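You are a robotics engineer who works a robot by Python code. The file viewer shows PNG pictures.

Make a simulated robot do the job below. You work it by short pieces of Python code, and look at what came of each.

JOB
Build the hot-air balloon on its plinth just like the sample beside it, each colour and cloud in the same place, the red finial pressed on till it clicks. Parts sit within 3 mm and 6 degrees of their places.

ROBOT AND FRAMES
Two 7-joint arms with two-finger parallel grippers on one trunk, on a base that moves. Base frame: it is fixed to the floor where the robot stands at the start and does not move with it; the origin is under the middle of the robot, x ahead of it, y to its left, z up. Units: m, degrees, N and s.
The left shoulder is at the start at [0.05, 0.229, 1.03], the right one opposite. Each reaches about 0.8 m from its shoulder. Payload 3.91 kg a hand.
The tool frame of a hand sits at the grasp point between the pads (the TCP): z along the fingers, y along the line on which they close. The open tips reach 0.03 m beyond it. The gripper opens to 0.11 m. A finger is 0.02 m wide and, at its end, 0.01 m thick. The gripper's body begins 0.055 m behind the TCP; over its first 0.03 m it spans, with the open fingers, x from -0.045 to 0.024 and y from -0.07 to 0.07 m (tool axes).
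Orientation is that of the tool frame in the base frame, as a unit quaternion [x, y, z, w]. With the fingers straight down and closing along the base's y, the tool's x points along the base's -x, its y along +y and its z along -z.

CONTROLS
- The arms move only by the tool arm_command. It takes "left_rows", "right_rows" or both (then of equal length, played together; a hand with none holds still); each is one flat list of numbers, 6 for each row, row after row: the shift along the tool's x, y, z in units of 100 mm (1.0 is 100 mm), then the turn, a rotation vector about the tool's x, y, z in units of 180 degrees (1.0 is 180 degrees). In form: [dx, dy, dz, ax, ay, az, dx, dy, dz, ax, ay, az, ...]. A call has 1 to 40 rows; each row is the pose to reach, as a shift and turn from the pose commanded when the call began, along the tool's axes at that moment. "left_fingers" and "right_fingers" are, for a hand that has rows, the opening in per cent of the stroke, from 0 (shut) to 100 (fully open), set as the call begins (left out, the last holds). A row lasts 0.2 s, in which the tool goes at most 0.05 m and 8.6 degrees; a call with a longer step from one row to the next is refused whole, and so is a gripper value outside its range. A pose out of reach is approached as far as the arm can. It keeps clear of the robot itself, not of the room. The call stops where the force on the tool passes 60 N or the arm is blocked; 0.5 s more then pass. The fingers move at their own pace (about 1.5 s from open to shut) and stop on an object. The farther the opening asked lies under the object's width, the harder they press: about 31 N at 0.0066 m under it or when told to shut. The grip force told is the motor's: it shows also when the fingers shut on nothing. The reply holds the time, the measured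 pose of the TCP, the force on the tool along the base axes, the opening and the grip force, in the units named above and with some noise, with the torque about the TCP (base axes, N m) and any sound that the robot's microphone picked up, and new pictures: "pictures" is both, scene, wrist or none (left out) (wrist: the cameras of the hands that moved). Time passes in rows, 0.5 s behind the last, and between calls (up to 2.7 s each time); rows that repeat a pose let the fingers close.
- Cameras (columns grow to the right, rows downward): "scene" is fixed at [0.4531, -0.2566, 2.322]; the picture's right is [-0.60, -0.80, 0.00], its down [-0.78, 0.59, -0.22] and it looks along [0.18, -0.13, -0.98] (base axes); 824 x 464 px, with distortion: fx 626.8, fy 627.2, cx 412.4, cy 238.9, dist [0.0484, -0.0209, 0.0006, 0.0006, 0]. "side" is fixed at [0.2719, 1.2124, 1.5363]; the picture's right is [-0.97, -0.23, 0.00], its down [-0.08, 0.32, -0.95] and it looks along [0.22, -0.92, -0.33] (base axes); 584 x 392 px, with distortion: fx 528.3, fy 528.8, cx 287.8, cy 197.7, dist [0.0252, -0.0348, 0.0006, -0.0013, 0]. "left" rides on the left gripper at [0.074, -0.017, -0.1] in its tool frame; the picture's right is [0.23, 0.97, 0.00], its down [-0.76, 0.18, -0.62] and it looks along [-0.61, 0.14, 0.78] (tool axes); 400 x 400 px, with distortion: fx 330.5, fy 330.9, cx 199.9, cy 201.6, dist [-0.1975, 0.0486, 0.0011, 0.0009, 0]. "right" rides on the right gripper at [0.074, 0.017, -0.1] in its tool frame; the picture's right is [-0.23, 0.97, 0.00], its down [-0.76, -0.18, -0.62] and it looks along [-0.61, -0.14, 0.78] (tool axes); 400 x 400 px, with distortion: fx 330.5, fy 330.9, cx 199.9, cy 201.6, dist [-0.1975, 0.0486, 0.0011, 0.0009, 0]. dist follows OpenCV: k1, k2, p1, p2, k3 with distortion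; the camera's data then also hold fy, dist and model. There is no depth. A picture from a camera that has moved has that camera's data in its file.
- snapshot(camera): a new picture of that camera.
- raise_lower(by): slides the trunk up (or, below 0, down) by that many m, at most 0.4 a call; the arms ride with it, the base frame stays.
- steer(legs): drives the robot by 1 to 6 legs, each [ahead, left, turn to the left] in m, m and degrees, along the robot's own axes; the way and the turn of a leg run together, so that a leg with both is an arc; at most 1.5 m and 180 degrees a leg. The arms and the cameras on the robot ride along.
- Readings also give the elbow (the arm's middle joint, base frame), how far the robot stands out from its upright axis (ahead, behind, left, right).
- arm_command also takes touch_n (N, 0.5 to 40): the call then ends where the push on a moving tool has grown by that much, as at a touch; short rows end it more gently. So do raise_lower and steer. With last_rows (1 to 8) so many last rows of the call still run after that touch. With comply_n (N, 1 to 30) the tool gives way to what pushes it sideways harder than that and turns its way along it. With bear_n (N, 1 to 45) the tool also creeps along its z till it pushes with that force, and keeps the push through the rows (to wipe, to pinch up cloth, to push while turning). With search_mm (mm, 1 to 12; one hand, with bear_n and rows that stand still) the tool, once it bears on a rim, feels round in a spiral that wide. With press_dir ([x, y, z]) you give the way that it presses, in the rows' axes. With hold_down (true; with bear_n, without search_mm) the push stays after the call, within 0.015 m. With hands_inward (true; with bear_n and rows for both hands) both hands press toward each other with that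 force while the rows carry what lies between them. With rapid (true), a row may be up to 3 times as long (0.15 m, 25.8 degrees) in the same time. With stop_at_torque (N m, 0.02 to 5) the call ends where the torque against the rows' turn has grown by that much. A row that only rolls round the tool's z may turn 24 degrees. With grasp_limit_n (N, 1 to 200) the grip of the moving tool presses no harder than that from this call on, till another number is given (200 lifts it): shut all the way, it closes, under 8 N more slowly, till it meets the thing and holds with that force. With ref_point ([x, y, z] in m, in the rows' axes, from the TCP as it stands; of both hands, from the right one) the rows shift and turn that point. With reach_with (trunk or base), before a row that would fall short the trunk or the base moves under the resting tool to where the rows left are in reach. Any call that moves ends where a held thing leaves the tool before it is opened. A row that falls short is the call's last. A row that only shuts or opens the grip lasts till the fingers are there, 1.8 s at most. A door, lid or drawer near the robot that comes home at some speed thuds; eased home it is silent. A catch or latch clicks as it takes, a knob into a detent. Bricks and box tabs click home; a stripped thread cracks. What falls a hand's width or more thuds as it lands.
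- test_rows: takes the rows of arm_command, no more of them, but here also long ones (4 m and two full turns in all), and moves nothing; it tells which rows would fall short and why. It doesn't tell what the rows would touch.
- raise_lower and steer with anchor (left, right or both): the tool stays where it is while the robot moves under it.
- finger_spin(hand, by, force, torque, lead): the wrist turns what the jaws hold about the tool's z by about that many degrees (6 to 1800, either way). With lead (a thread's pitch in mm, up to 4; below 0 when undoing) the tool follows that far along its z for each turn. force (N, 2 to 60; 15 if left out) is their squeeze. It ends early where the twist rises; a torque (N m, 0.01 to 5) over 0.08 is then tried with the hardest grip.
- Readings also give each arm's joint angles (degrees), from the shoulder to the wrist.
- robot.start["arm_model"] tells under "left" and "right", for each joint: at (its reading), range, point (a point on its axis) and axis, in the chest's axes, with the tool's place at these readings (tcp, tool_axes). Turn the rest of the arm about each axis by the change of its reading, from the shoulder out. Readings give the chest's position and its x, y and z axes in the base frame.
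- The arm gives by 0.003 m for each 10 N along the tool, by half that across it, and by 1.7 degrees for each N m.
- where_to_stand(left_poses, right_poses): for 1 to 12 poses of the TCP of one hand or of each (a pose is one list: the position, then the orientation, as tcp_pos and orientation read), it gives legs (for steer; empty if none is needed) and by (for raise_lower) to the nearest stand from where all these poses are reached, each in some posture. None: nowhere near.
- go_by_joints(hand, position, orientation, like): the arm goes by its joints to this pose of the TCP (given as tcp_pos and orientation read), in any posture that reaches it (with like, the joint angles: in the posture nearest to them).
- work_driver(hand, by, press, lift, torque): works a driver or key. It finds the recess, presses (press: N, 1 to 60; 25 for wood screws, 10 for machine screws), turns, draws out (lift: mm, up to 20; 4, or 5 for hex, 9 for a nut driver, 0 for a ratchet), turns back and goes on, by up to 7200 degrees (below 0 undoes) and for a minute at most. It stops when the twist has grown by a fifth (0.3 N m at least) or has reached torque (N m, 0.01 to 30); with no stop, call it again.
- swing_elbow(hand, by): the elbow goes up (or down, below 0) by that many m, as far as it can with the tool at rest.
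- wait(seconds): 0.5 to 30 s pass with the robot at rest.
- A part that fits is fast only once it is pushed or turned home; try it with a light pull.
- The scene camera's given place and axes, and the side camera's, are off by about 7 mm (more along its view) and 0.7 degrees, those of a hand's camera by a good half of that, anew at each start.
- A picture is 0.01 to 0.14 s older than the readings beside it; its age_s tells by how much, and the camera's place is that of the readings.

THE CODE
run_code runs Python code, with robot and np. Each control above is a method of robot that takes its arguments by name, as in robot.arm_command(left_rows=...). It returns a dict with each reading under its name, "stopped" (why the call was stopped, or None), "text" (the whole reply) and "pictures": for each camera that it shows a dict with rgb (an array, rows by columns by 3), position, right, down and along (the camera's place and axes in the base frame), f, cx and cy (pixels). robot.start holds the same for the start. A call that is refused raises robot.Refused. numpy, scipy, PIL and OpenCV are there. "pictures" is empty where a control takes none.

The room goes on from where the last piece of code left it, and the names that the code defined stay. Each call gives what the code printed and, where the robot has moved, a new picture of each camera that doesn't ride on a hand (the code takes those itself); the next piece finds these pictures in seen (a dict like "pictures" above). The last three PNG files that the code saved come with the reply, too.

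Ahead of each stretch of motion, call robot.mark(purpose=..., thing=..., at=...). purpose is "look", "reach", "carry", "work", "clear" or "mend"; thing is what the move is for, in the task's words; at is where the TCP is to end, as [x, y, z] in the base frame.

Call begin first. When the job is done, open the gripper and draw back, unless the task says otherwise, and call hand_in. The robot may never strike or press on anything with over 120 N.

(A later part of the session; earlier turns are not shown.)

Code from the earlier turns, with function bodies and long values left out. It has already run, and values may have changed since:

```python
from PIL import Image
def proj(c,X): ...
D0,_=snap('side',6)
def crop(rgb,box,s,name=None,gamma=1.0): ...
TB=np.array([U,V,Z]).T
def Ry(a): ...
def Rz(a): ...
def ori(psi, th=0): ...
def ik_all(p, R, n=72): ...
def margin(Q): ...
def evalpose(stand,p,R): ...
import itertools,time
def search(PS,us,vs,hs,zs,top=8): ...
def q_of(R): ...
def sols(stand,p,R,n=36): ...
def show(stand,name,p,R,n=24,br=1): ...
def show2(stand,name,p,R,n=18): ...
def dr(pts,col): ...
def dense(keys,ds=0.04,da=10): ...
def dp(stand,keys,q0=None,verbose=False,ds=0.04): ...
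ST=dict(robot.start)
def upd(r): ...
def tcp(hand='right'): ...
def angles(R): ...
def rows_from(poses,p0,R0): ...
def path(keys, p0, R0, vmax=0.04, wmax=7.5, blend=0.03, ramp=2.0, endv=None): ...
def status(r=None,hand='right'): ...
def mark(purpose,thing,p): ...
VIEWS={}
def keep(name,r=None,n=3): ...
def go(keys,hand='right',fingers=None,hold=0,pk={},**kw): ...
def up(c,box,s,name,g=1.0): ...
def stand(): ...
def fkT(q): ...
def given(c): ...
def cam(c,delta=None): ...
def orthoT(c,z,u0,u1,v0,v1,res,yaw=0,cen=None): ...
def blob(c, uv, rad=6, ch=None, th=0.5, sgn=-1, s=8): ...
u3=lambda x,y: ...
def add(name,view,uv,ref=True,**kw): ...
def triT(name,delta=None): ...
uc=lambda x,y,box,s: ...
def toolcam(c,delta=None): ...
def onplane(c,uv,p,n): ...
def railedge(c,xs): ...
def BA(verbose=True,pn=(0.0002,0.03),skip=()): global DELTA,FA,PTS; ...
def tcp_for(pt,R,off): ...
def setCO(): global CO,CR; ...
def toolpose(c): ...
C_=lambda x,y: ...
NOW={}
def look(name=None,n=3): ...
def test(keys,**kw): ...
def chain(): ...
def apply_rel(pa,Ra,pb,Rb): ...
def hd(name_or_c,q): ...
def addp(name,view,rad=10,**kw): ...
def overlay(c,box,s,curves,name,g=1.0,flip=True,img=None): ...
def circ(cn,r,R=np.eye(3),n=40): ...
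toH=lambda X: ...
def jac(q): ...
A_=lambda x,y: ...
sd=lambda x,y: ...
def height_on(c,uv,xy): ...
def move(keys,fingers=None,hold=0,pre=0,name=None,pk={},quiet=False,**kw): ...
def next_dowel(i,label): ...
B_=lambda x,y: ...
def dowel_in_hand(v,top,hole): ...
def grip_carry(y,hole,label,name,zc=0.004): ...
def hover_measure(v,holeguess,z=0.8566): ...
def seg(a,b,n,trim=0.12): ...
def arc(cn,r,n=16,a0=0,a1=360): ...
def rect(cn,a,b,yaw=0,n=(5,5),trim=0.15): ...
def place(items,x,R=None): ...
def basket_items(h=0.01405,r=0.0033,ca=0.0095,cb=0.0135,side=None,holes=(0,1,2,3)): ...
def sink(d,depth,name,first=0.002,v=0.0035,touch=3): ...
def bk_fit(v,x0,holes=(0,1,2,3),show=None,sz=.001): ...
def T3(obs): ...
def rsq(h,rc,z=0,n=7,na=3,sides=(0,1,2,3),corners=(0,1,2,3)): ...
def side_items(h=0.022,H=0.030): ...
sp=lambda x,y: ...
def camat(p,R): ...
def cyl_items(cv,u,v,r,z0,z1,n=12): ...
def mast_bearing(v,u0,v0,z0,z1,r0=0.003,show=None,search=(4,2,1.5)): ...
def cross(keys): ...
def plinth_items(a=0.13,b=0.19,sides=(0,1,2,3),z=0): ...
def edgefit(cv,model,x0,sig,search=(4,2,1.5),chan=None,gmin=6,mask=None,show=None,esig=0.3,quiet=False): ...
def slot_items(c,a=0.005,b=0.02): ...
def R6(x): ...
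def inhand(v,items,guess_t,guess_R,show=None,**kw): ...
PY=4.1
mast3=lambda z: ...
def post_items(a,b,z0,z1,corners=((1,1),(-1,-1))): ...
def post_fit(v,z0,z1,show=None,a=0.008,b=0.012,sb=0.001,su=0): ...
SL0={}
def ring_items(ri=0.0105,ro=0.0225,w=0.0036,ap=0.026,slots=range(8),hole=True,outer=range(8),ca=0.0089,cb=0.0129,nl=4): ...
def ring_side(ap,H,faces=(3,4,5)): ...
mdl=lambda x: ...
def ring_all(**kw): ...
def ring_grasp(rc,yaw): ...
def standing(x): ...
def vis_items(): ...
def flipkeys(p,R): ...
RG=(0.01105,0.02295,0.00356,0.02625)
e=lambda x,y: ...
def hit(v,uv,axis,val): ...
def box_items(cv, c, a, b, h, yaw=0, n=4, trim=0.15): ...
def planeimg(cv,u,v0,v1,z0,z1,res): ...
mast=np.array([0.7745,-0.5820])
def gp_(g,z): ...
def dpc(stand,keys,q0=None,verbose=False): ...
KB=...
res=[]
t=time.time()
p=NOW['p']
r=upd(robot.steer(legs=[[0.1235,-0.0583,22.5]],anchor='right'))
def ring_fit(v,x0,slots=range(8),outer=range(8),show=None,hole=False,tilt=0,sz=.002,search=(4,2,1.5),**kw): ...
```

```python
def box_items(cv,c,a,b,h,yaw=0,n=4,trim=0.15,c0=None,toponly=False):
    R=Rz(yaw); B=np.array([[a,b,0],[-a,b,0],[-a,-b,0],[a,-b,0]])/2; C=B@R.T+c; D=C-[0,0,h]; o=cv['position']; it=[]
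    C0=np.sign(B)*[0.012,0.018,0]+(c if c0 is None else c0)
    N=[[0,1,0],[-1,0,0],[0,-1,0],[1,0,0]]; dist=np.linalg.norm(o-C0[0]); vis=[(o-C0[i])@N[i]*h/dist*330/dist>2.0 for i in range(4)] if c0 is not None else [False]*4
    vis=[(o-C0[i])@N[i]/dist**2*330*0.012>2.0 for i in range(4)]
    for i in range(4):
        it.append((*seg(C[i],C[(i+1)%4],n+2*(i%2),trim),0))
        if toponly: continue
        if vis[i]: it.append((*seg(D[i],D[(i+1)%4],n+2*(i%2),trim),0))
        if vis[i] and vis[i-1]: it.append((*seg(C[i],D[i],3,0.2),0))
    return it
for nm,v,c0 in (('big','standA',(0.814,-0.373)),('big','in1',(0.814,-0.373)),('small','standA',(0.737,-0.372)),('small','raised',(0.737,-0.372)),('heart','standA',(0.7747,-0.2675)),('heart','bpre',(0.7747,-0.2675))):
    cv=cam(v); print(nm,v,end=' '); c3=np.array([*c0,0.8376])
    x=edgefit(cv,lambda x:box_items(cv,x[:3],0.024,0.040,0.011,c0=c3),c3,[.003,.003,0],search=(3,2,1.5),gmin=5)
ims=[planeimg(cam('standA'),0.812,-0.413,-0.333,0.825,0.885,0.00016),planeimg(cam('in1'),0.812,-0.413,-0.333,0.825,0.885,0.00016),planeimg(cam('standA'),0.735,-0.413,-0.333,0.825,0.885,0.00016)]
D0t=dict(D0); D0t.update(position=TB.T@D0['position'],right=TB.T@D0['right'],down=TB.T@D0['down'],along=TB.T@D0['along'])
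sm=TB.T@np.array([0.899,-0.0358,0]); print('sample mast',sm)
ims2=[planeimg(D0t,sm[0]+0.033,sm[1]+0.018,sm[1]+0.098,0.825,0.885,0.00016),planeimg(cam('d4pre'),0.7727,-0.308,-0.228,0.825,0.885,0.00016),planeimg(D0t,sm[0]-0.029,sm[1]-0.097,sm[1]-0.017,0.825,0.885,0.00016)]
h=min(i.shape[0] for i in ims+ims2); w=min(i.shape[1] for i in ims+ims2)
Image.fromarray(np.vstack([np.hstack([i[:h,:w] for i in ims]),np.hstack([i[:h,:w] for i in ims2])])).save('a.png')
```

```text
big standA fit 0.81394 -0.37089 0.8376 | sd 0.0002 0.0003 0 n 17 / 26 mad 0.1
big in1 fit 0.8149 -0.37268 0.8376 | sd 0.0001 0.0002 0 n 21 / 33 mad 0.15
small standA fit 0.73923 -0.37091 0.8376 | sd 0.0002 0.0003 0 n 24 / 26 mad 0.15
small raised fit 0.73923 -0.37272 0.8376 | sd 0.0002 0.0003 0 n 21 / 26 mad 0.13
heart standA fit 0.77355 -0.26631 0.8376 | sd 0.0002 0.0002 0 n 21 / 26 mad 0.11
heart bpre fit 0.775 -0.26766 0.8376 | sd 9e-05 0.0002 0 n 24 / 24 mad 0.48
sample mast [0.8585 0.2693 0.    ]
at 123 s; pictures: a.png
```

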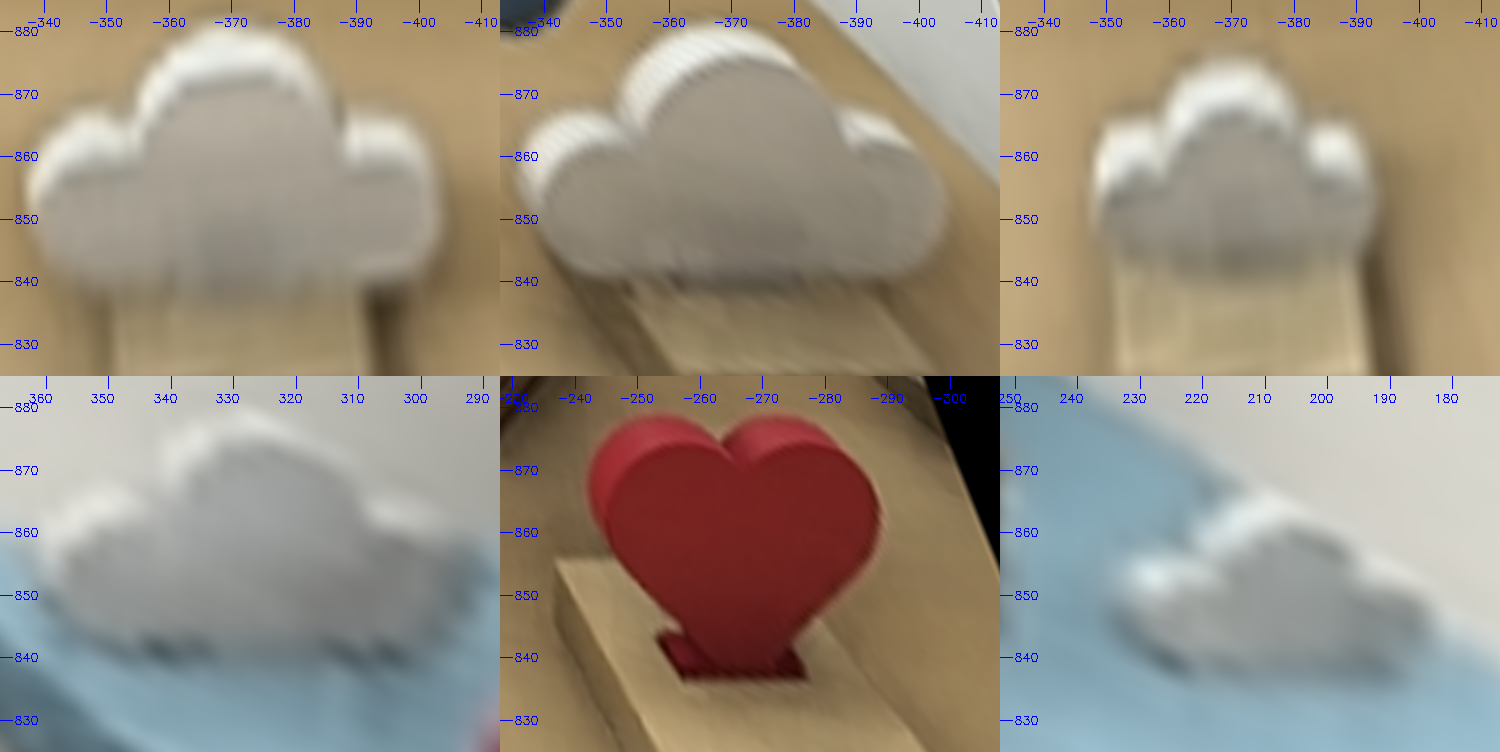

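```python
SLOT={'B':np.array([0.0343,0.0572]),'H':np.array([-0.0312,0.0542]),'S':np.array([-0.0275,-0.0577])}
ZP=0.8412
HOLD={'B':np.array([0.8147,-0.3722,0.8376]),'S':np.array([0.739,-0.3722,0.8376]),'H':np.array([0.7747,-0.2673,0.8376])}
RC=ori(270,30); pg=tcp_for(HOLD['B']+[0,0,0.0205],RC,[0,0,0.020])
sB=np.array([*mast,ZP])+Rz(PY)@[*SLOT['B'],0]
keys=[(pg+[-0.005,-0.02,0.075],RC),(pg+[0,0,0.038],RC)]
pB_=tcp_for(sB+[0,0,0.0205],ori(274.1,30),[0,0,0.02])
test(keys+[(pg,RC),(pg+[0,0,0.05],RC),(pB_+[0,0,0.05],ori(274.1,30)),(pB_,ori(274.1,30))])
mark('reach','big cloud',pg)
move(keys,fingers=15,name='cBpre',pk=dict(vmax=0.025,blend=0.015,ramp=2))
up(NOW['c'],(0,0,400,400),2.5,'a.png')
```

```text
13 rows: every row is in reach
9 rows t 125.2 now [ 0.8154 -0.3626  0.9135] [270.15  30.07   0.01] miss mm [ 0.7 -0.4  0.1] deg [-0.07  0.01  0.15]
   F [ 0.7  0.  -0.3] M [-0.   -0.02  0.01] w 0.017 gf 0.2 q [93.9, 95.7, -122.0, 104.8, 64.6, -88.0, -32.0] elb [ 0.64 -0.47  1.21] ch 1.2293
at 125 s; pictures: scene, side, a.png
```

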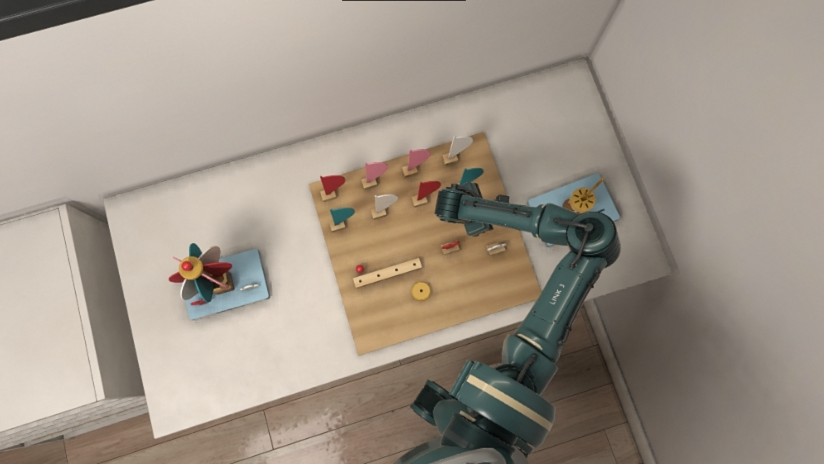

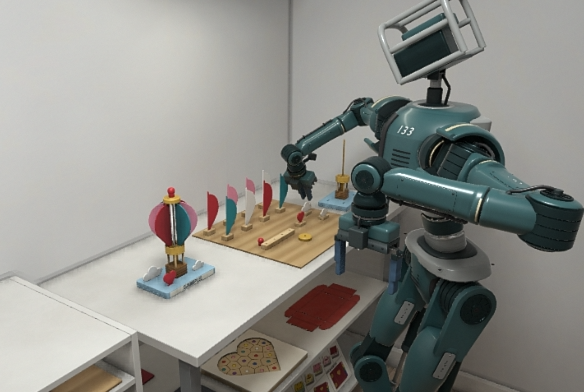

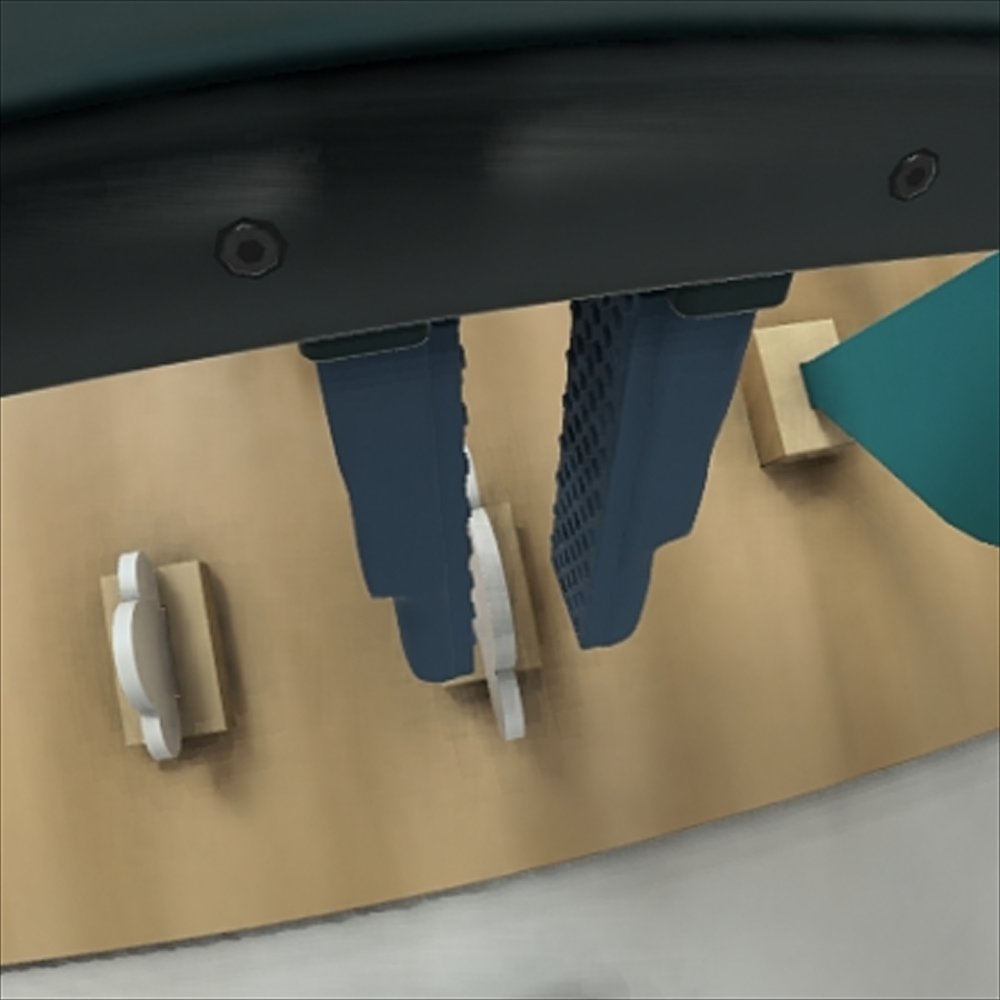

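```python
import inspect
print(pg, sB, pB_, NOW['p'], angles(NOW['R']))
c=cam('cBpre') if False else None
print(list(VIEWS.keys()))
```

```text
[ 0.8147 -0.3622  0.8754] [ 0.8046 -0.5225  0.8412] [ 0.8039 -0.5125  0.879 ] [ 0.8154 -0.3626  0.9135] (np.float64(270.1486064868241), np.float64(30.070478858209515), np.float64(0.011258584898805627))
['start', 'raised', 'standA', 'in1', 'd4pre', 'd4at', 'd4grip', 'h1', 'i1', 'i1b', 'd3at', 'h2g', 'h2', 'h2b', 'i2', 'd2at', 'h3g', 'h3', 'i3', 'd1at', 'h4g', 'h4', 'h4b', 'i4', 'bpre', 'bat', 'bgrip', 'bway', 'bhov', 'bmid', 'bdown', 'bdown2', 'bclear', 'rpre', 'rat', 'rgrip', 'rtip', 'rpre2', 'rat2', 'rgrip2', 'rhov', 'rmid', 'rdown', 'rclear', 'standB', 'cBpre']
at 125 s; pictures: none, as the robot has not moved
```

```python
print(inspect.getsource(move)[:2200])
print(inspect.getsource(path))
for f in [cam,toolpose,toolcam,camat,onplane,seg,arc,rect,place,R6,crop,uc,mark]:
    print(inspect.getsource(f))
cv=cam(VIEWS['cBpre'])
up(cv,(0,0,400,400),2,'a.png')
```

```text
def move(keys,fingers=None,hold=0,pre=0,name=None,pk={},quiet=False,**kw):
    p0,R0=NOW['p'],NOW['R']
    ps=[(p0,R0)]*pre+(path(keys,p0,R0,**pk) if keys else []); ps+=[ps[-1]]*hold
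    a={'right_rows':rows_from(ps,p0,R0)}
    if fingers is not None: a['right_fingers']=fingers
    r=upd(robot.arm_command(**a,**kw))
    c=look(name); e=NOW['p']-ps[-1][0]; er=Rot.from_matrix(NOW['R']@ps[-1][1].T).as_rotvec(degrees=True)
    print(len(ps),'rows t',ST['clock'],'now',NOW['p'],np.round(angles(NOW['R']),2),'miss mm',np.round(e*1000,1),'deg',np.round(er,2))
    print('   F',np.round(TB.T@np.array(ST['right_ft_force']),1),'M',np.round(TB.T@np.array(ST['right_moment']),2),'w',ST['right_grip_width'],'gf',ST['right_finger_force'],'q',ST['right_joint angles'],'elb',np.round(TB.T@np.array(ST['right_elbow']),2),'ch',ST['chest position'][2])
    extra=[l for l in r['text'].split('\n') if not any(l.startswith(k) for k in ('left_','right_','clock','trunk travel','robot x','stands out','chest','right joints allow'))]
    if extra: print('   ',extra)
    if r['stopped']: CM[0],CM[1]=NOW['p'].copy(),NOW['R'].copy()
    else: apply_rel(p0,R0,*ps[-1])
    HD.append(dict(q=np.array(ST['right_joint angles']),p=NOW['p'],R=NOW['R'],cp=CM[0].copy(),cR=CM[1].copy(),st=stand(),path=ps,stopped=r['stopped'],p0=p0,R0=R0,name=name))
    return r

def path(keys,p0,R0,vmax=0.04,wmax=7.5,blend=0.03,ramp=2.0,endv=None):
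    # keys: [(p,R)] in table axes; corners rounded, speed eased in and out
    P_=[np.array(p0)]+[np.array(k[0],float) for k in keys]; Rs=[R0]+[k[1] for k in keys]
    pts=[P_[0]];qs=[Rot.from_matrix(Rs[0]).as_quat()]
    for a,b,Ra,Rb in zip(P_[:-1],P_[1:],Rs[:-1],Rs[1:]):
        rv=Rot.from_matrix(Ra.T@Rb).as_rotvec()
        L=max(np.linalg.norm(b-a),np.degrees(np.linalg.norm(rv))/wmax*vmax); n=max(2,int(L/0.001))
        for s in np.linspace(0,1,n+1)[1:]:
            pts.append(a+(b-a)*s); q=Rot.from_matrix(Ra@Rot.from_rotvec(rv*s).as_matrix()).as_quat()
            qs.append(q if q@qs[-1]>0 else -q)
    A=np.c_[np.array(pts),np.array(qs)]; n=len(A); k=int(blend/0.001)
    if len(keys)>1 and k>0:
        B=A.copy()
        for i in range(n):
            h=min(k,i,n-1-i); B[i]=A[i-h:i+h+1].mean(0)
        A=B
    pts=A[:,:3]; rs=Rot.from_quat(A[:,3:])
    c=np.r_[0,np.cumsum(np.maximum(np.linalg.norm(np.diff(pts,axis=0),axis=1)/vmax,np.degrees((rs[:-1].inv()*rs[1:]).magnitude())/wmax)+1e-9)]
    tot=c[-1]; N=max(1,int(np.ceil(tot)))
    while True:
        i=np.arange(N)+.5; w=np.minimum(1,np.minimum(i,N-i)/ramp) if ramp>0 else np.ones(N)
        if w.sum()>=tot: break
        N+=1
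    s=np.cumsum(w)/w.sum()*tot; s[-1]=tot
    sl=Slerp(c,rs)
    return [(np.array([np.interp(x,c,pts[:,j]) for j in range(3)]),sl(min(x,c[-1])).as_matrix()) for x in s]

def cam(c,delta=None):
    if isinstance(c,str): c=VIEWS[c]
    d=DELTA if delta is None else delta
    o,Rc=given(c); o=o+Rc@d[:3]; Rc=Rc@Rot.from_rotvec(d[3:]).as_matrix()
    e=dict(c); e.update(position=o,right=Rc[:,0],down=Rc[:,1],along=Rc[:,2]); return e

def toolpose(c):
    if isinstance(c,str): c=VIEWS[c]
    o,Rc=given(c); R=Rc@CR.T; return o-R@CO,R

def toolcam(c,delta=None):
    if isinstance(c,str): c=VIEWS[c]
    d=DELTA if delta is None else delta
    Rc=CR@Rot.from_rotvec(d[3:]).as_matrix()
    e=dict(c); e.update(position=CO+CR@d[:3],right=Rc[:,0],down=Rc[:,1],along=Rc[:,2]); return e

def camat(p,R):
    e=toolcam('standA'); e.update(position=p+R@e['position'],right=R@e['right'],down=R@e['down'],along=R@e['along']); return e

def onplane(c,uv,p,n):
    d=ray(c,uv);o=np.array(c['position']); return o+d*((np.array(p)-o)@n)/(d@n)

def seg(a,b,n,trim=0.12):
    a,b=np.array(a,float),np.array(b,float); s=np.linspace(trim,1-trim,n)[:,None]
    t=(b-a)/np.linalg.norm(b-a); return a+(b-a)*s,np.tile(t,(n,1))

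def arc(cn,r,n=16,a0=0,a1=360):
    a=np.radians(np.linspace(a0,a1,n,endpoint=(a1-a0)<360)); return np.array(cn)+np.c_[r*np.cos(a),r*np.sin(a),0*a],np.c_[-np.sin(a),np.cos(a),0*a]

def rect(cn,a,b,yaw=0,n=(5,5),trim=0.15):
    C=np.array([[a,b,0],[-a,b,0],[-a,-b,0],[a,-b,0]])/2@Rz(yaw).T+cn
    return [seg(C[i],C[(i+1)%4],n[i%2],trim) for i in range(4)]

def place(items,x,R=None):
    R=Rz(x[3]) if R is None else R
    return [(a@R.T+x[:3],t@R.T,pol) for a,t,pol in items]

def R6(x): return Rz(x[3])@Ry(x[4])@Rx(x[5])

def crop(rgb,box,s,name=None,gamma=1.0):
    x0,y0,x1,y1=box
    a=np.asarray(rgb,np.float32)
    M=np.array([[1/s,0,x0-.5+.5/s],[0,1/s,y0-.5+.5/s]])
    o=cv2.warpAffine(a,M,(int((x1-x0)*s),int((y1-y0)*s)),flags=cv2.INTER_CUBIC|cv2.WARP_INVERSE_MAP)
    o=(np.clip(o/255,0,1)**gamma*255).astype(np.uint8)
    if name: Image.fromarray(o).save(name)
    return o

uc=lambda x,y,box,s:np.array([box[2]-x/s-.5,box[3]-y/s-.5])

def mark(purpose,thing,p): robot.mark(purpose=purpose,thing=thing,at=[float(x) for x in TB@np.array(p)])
at 125 s; pictures: a.png
```

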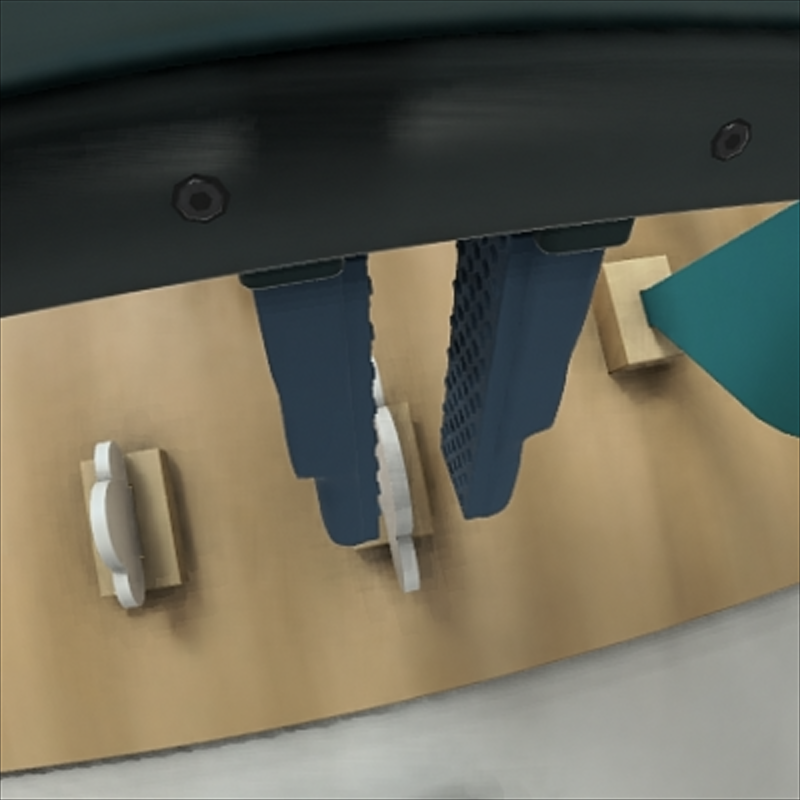

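```python
cv=cam('cBpre')
def boxcurves(c,a,b,h,col,yaw=0):
    C=np.array([[a,b,0],[-a,b,0],[-a,-b,0],[a,-b,0]])/2@Rz(yaw).T+c; D=C-[0,0,h]
    return [(C,col,True),(D,col,True)]
cur=boxcurves(HOLD['B'],.024,.04,.011,(255,0,0))+boxcurves(HOLD['S'],.024,.04,.011,(255,0,0))
hb=HOLD['B']
cur+=[(np.array([hb+[du,dv,0.011] for du,dv in [(-.002,-.032),(.002,-.032),(.002,.032),(-.002,.032)]]),(0,255,0),True)]
cur+=[(np.array([hb+[du,dv,0.035] for du,dv in [(-.002,-.003),(.002,-.003),(.002,.003),(-.002,.003)]]),(0,255,255),True)]
overlay(cv,(150,80,380,240),5,cur,'a.png')
print(HOLD)
```

```text
{'B': array([ 0.8147, -0.3722,  0.8376]), 'S': array([ 0.739 , -0.3722,  0.8376]), 'H': array([ 0.7747, -0.2673,  0.8376])}
at 125 s; pictures: a.png
```

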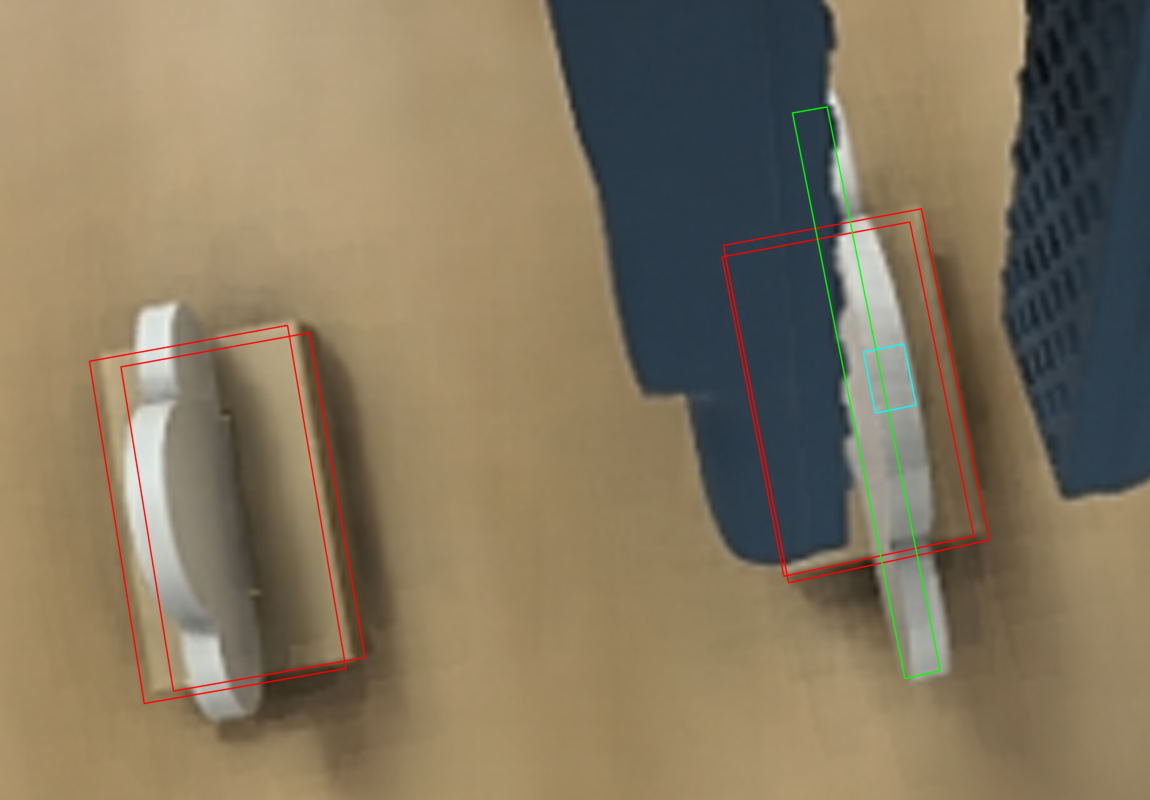

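```python
cv=cam('cBpre')
xS=edgefit(cv,lambda x:box_items(cv,x[:3],.024,.04,.011,x[3],c0=HOLD['S'],toponly=True),[*(HOLD['S']+[0.001,0,0]),0],[.002,.002,0,0],search=(2,1.5),gmin=3,show=('a.png',None))
xB=edgefit(cv,lambda x:[box_items(cv,x[:3],.024,.04,.011,x[3],c0=HOLD['B'],toponly=True,n=8)[i] for i in (0,2,3)],[*(HOLD['B']+[0.001,0,0]),0],[.002,.002,0,0],search=(2,1.5),gmin=3,show=('b.png',None))
print(NOW['p'],pg)
```

```text
fit 0.74017 -0.37137 0.8376 0 | sd 9e-05 0.0001 0 0 n 20 / 20 mad 0.32
fit 0.8146 -0.37112 0.8376 0 | sd 7e-05 9e-05 0 0 n 21 / 26 mad 0.18
[ 0.8154 -0.3626  0.9135] [ 0.8147 -0.3622  0.8754]
at 125 s; pictures: a.png, b.png
```

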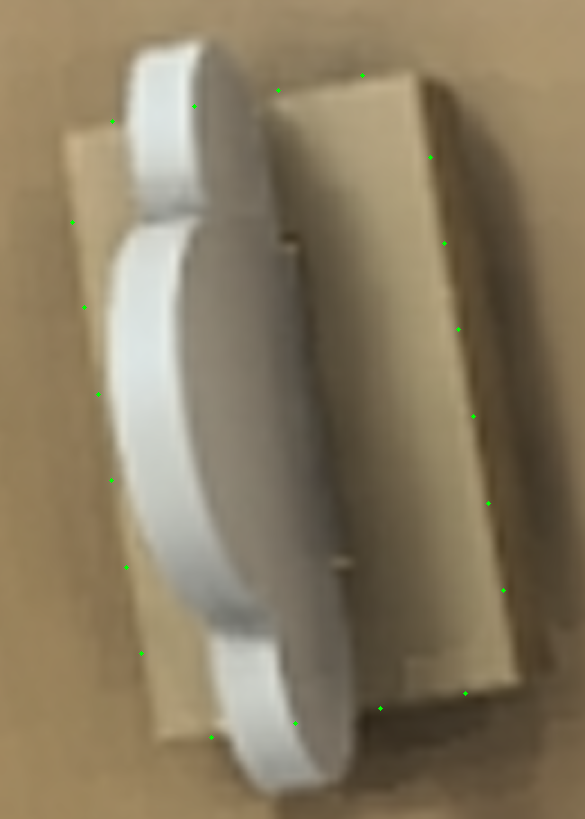

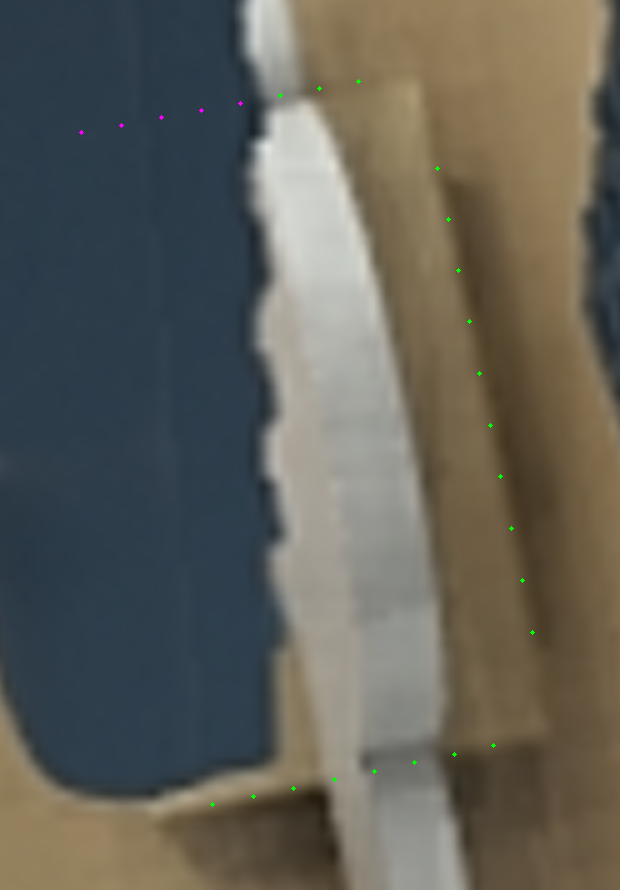

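```python
hB=np.array([0.8149,-0.3711,0.8376])
pg=tcp_for(hB+[0,0,0.0205],RC,[0,0,0.020])
mark('reach','big cloud',pg)
r=move([(pg,RC)],name='cBat',pk=dict(vmax=0.006,ramp=1.5),touch_n=3)
up(cam('cBat'),(100,60,330,290),4,'a.png')
```

```text
8 rows t 127.4 now [ 0.815  -0.361   0.8749] [270.11  30.03   0.15] miss mm [ 0.1  0.1 -0.5] deg [-0.03  0.15  0.11]
   F [-0.7 -0.   0.4] M [ 0.   -0.01 -0.02] w 0.017 gf 0.1 q [89.3, 90.8, -125.7, 100.9, 65.3, -80.2, -28.3] elb [ 0.66 -0.46  1.22] ch 1.2293
at 127 s; pictures: scene, side, a.png
```

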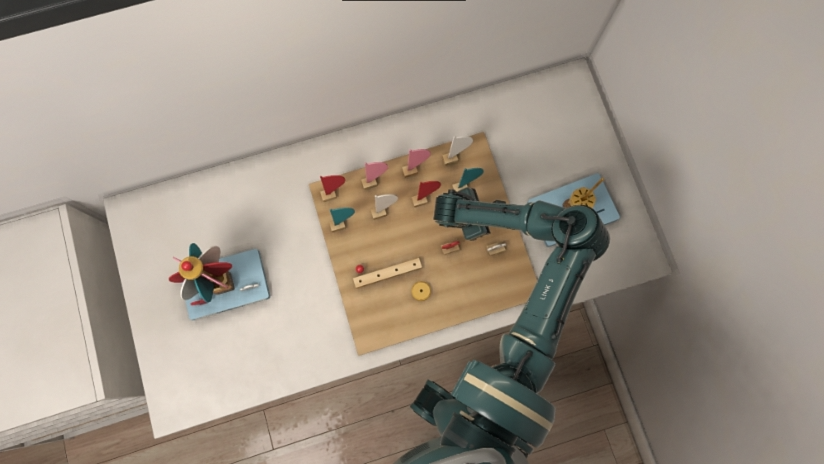

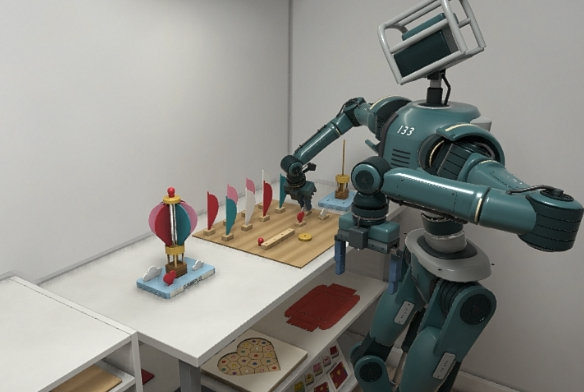

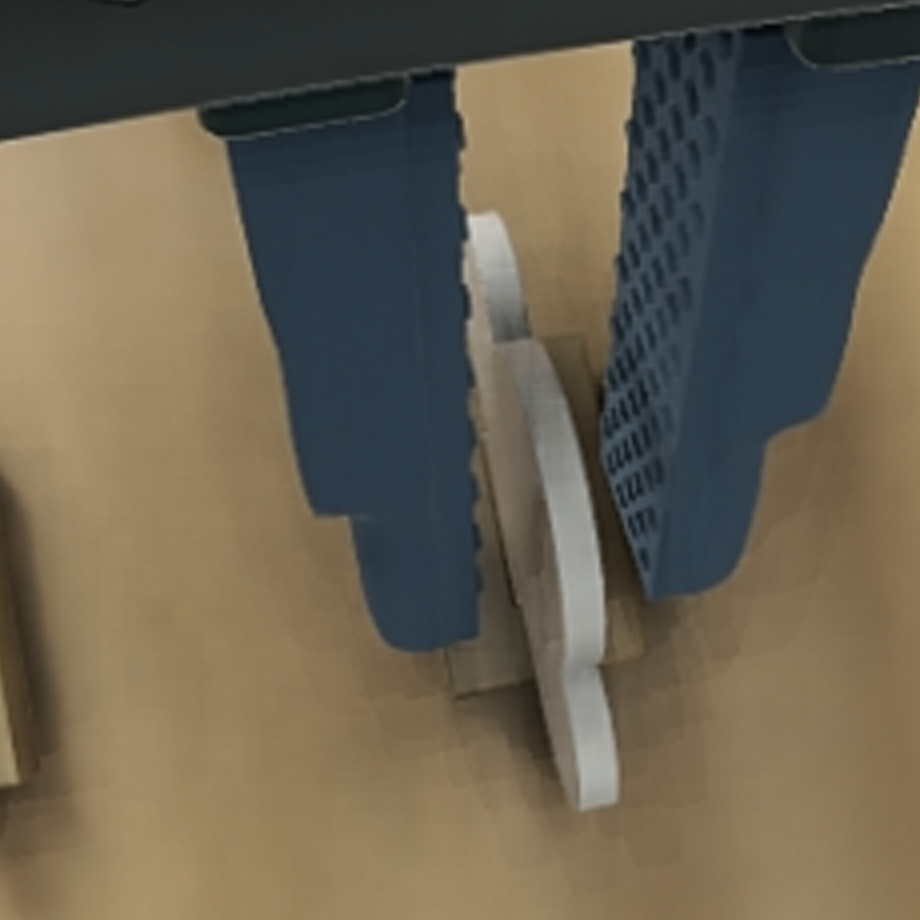

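```python
cv=cam('cBat'); p,R=toolpose('cBat')
box=(100,60,330,290)
for nm,(x,y) in dict(far_l=(470,214),far_r=(498,212),n1_l=(495,342),n1_r=(536,338),n2_l=(565,668),n2_r=(603,664),end_l=(581,810),end_r=(618,805)).items():
    px=uc(x,y,box,4)
    for yy in ((0.002,-0.002)):
        X=onplane(cv,px,p+R[:,1]*yy,R[:,1]); print(nm,yy,np.round((X-hB)*1000,1),end='   ')
    print()
print(R)
cur=boxcurves(hB,.024,.04,.011,(255,0,0))
overlay(cv,box,4,cur,'a.png')
```

```text
far_l 0.002 [-2.  30.2 21.4]   far_l -0.002 [ 1.9 37.7 -8.3]   
far_r 0.002 [-2.  25.2 40.3]   far_r -0.002 [ 2.  31.6 14.7]   
n1_l 0.002 [-2.  16.5 20.6]   n1_l -0.002 [ 1.9 21.  -9.4]   
n1_r 0.002 [-1.9 12.3 46.5]   n1_r -0.002 [ 2.  15.9 22.4]   
n2_l 0.002 [ -1.9 -17.4  22.9]   n2_l -0.002 [  2.  -20.4  -6.6]   
n2_r 0.002 [ -1.9 -15.3  46.1]   n2_r -0.002 [  2.1 -17.9  21.9]   
end_l 0.002 [ -1.9 -33.8  12.5]   end_l -0.002 [  2.  -40.4 -19.2]   
end_r 0.002 [ -1.9 -28.6  38.7]   end_r -0.002 [  2.1 -34.1  12.8]   
[[ 0.003  -1.     -0.0013]
 [-0.8658 -0.002  -0.5004]
 [ 0.5004  0.0026 -0.8658]]
at 127 s; pictures: a.png
```

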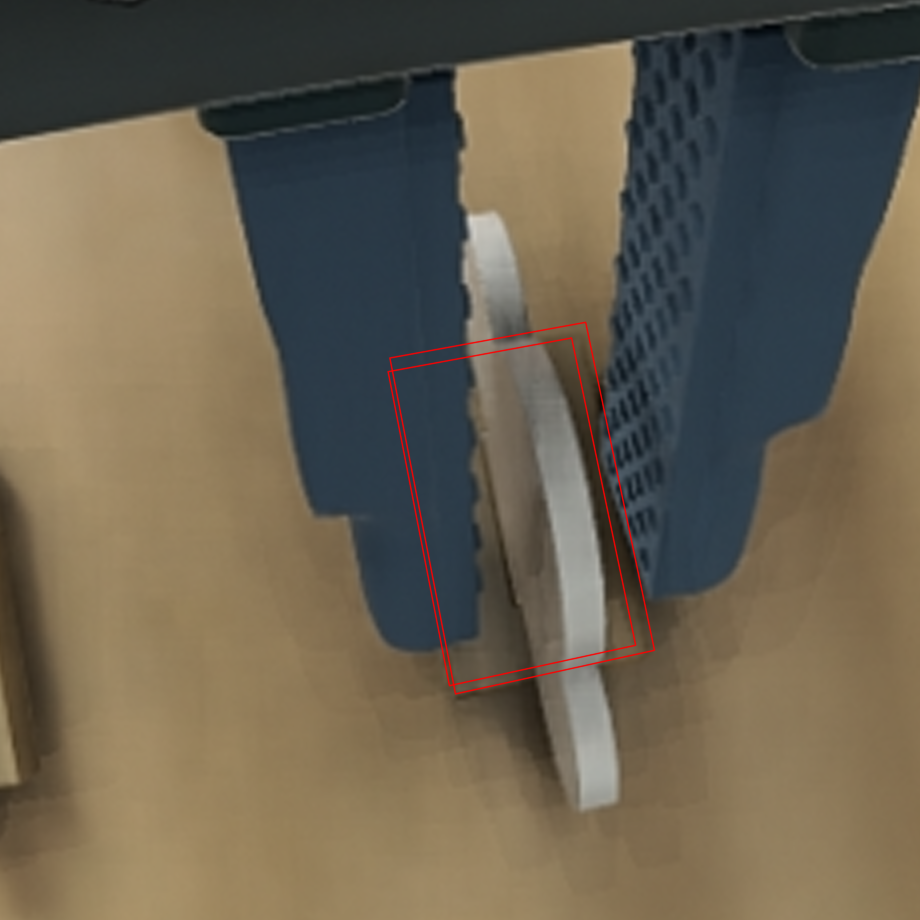

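```python
r=move([],fingers=0,pre=1,name='cBgrip')
up(cam('cBgrip'),(100,60,330,290),4,'a.png')
```

```text
1 rows t 128.4 now [ 0.8149 -0.361   0.8749] [269.61  30.03   0.18] miss mm [-0.  0. -0.] deg [-0.    0.03 -0.51]
   F [-0.1 -0.3  0.1] M [0.02 0.04 0.  ] w 0.0031 gf 30.4 q [89.3, 90.7, -125.6, 100.6, 65.6, -80.3, -28.1] elb [ 0.66 -0.46  1.22] ch 1.2293
at 128 s; pictures: scene, side, a.png
```

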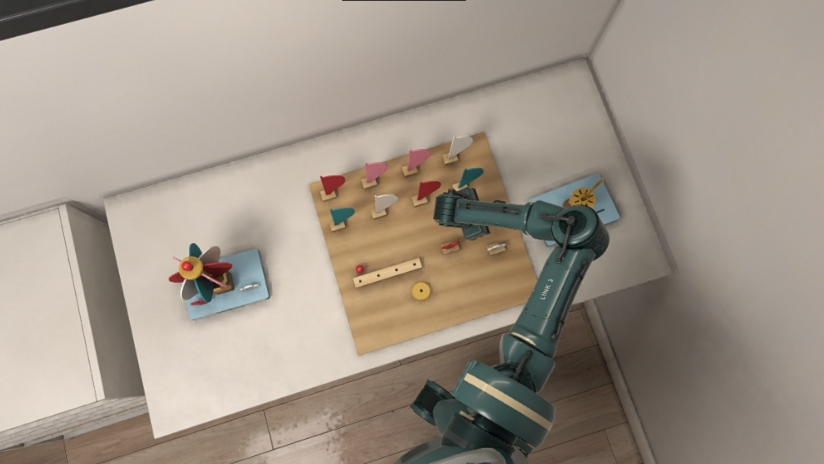

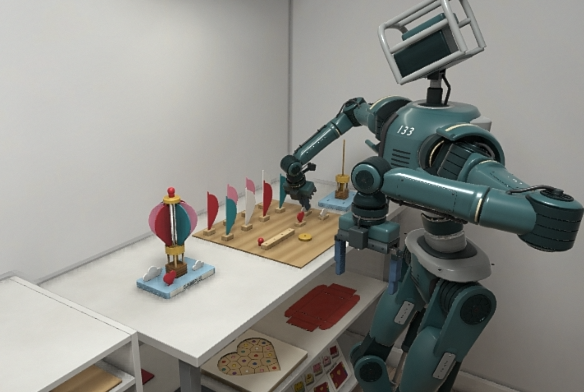

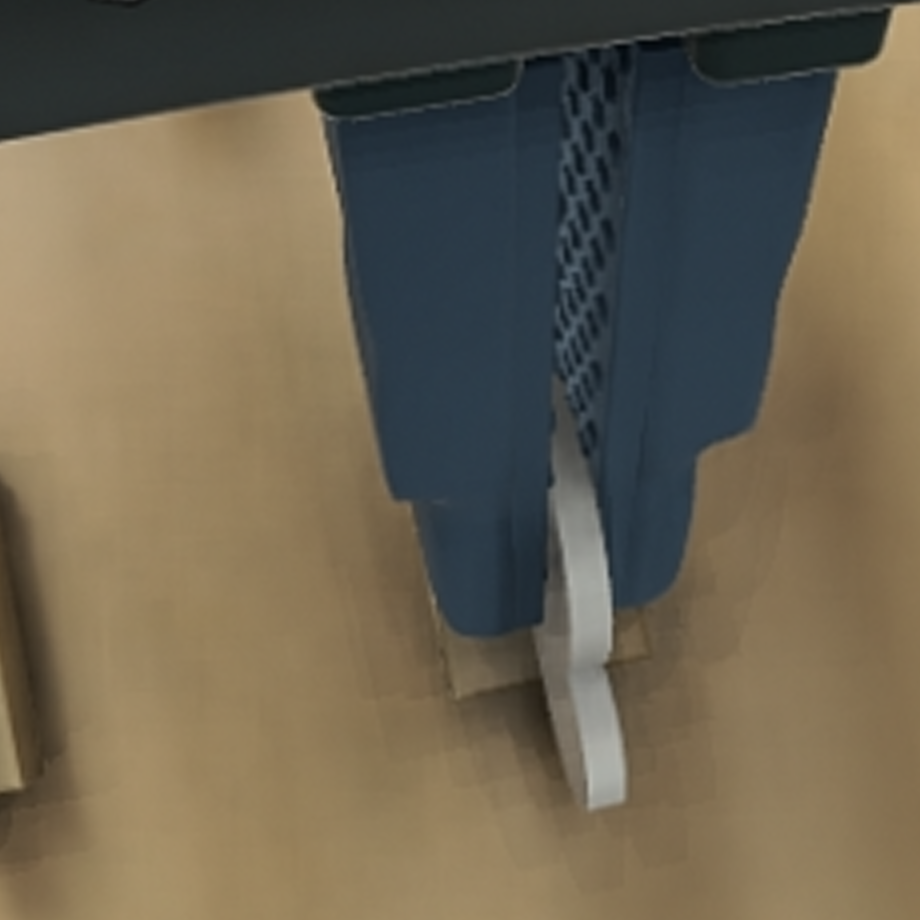

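```python
def hold_items(x,parts):
    it=[]
    for (a,b,n) in parts: it.append((*seg(np.array(a)/1000+x[:3],np.array(b)/1000+x[:3],n,0.0),0))
    return it
parts=[((-11,-20,0),(-4,-20,0),5),((7,-20,0),(11,-20,0),3),((-12,-19,0),(-12,-15,0),3),((7,20,0),(11,20,0),3),((12,19,0),(12,12,0),3)]
cv=cam('cBat'); x=edgefit(cv,lambda x:hold_items(x,parts),hB-[0,0.0007,0],[.002,.002,0],search=(2,1.5),gmin=2,show=('a.png',None))
p,R=toolpose('cBat'); print('tool',R.T@(x-p)*1000)
parts=[((-11,-20,0),(-4,-20,0),5),((8,-20,0),(11,-20,0),3),((-12,-19,0),(-12,-10,0),4),((12,-19,0),(12,-16,0),2)]
cv=cam('cBgrip'); x2=edgefit(cv,lambda x:hold_items(x,parts),x,[.002,.002,0],search=(2,1.5),gmin=2,show=('b.png',None))
p,R=toolpose('cBgrip'); print('tool',R.T@(x2-p)*1000)
```

```text
fit 0.81444 -0.37129 0.8376 | sd 9e-05 7e-05 0 n 14 / 17 mad 0.16
tool [-9.7631  0.4421 37.4456]
fit 0.8145 -0.37128 0.8376 | sd 0.0001 6e-05 0 n 12 / 14 mad 0.16
tool [-9.7285  0.2583 37.4555]
at 128 s; pictures: a.png, b.png
```

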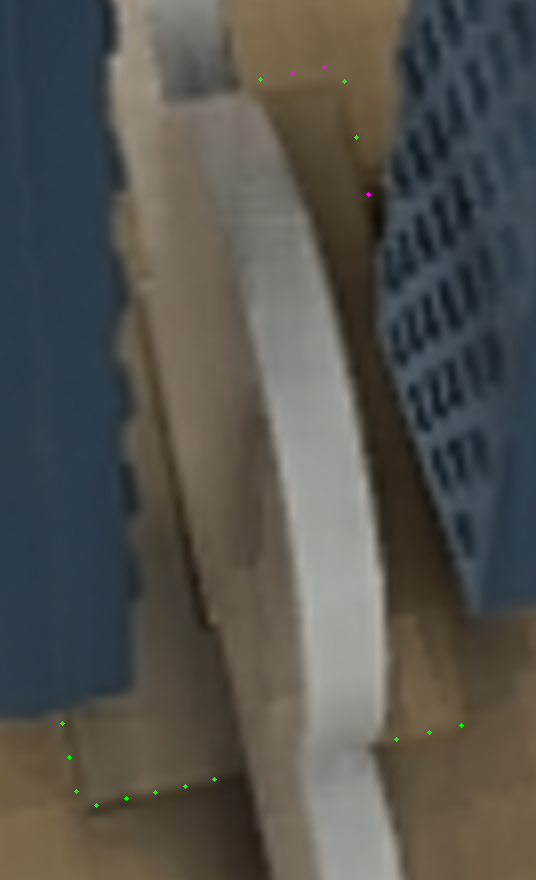

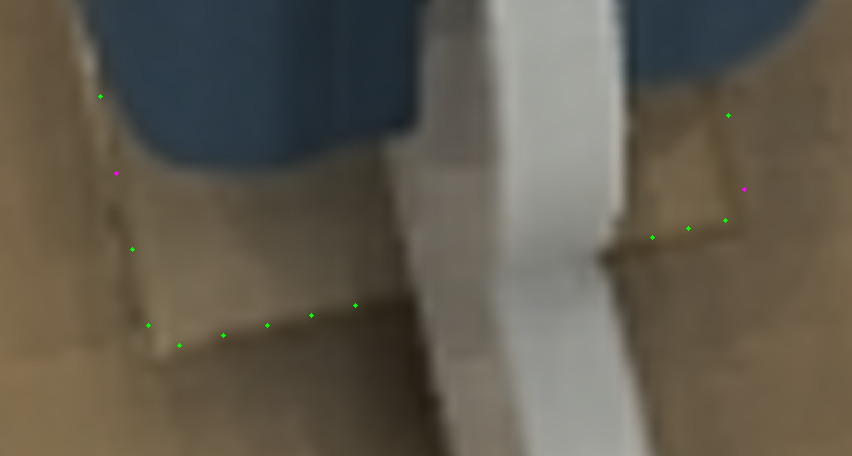

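```python
TAB=np.array([-0.0096,0.0002,0.0375])
pG,RG_=toolpose('cBgrip')
RP=Rz(PY)@RG_   # the cloud keeps the attitude it had in the holder, turned by the plinth's yaw
RP=ori(274.1,30.03)
sB=np.array(sB); 
hov=tcp_for(sB+[0,0,0.0145],RP,TAB)
way=tcp_for(sB+Rz(PY)@[0,0.058,0.024],RP,TAB)
keys=[(NOW['p']+[0,0,0.028],NOW['R']),(way,RP)]
test(keys+[(hov,RP)],vmax=0.02,blend=0.012)
cvp=camat(way,RP); print(proj(cvp,np.array([sB,np.r_[mast[:2],ZP]+Rz(PY)@[*SLOT['H'],0]])), hov, way)
```

```text
11 rows: every row is in reach
[[183.0355  55.6629]
 [302.2209  24.9161]] [ 0.8041 -0.5121  0.893 ] [ 0.7999 -0.4542  0.9025]
at 128 s; pictures: scene, side
```

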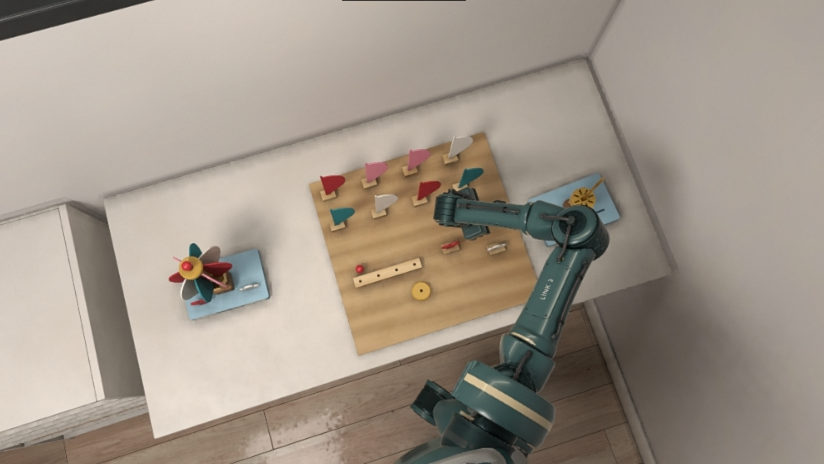

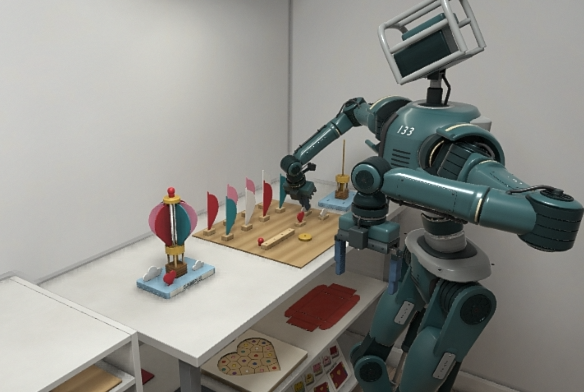

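```python
way=tcp_for(sB+Rz(PY)@[0,0.054,0.024],RP,TAB)
keys=[(NOW['p']+[0,0,0.030],NOW['R']),(way,RP)]
pk=dict(vmax=0.016,blend=0.010,ramp=2.5)
print(np.round([(q[0]-NOW['p'])*1000 for q in path(keys,NOW['p'],NOW['R'],**pk)],1)[:5])
mark('carry','big cloud',tcp_for(sB,RP,TAB))
r=move(keys,name='cBway',pk=pk)
up(cam('cBway'),(0,0,400,400),2.5,'a.png')
```

```text
[[ -0.    0.    2.9]
 [  0.    0.   11.6]
 [ -0.2  -1.4  25.8]
 [ -2.2 -14.4  29.6]
 [ -4.3 -28.7  29.3]]
11 rows t 131.0 now [ 0.8005 -0.4595  0.9045] [274.43  29.71  -0.17] miss mm [ 0.3 -1.3  2. ] deg [ 0.33 -0.14  0.33]
   F [-0.5 -0.3  0.1] M [-0.02 -0.02  0.01] w 0.003 gf 31.0 q [87.1, 109.1, -118.6, 103.7, 58.0, -78.3, -46.3] elb [ 0.58 -0.51  1.22] ch 1.2293
at 131 s; pictures: scene, side, a.png
```

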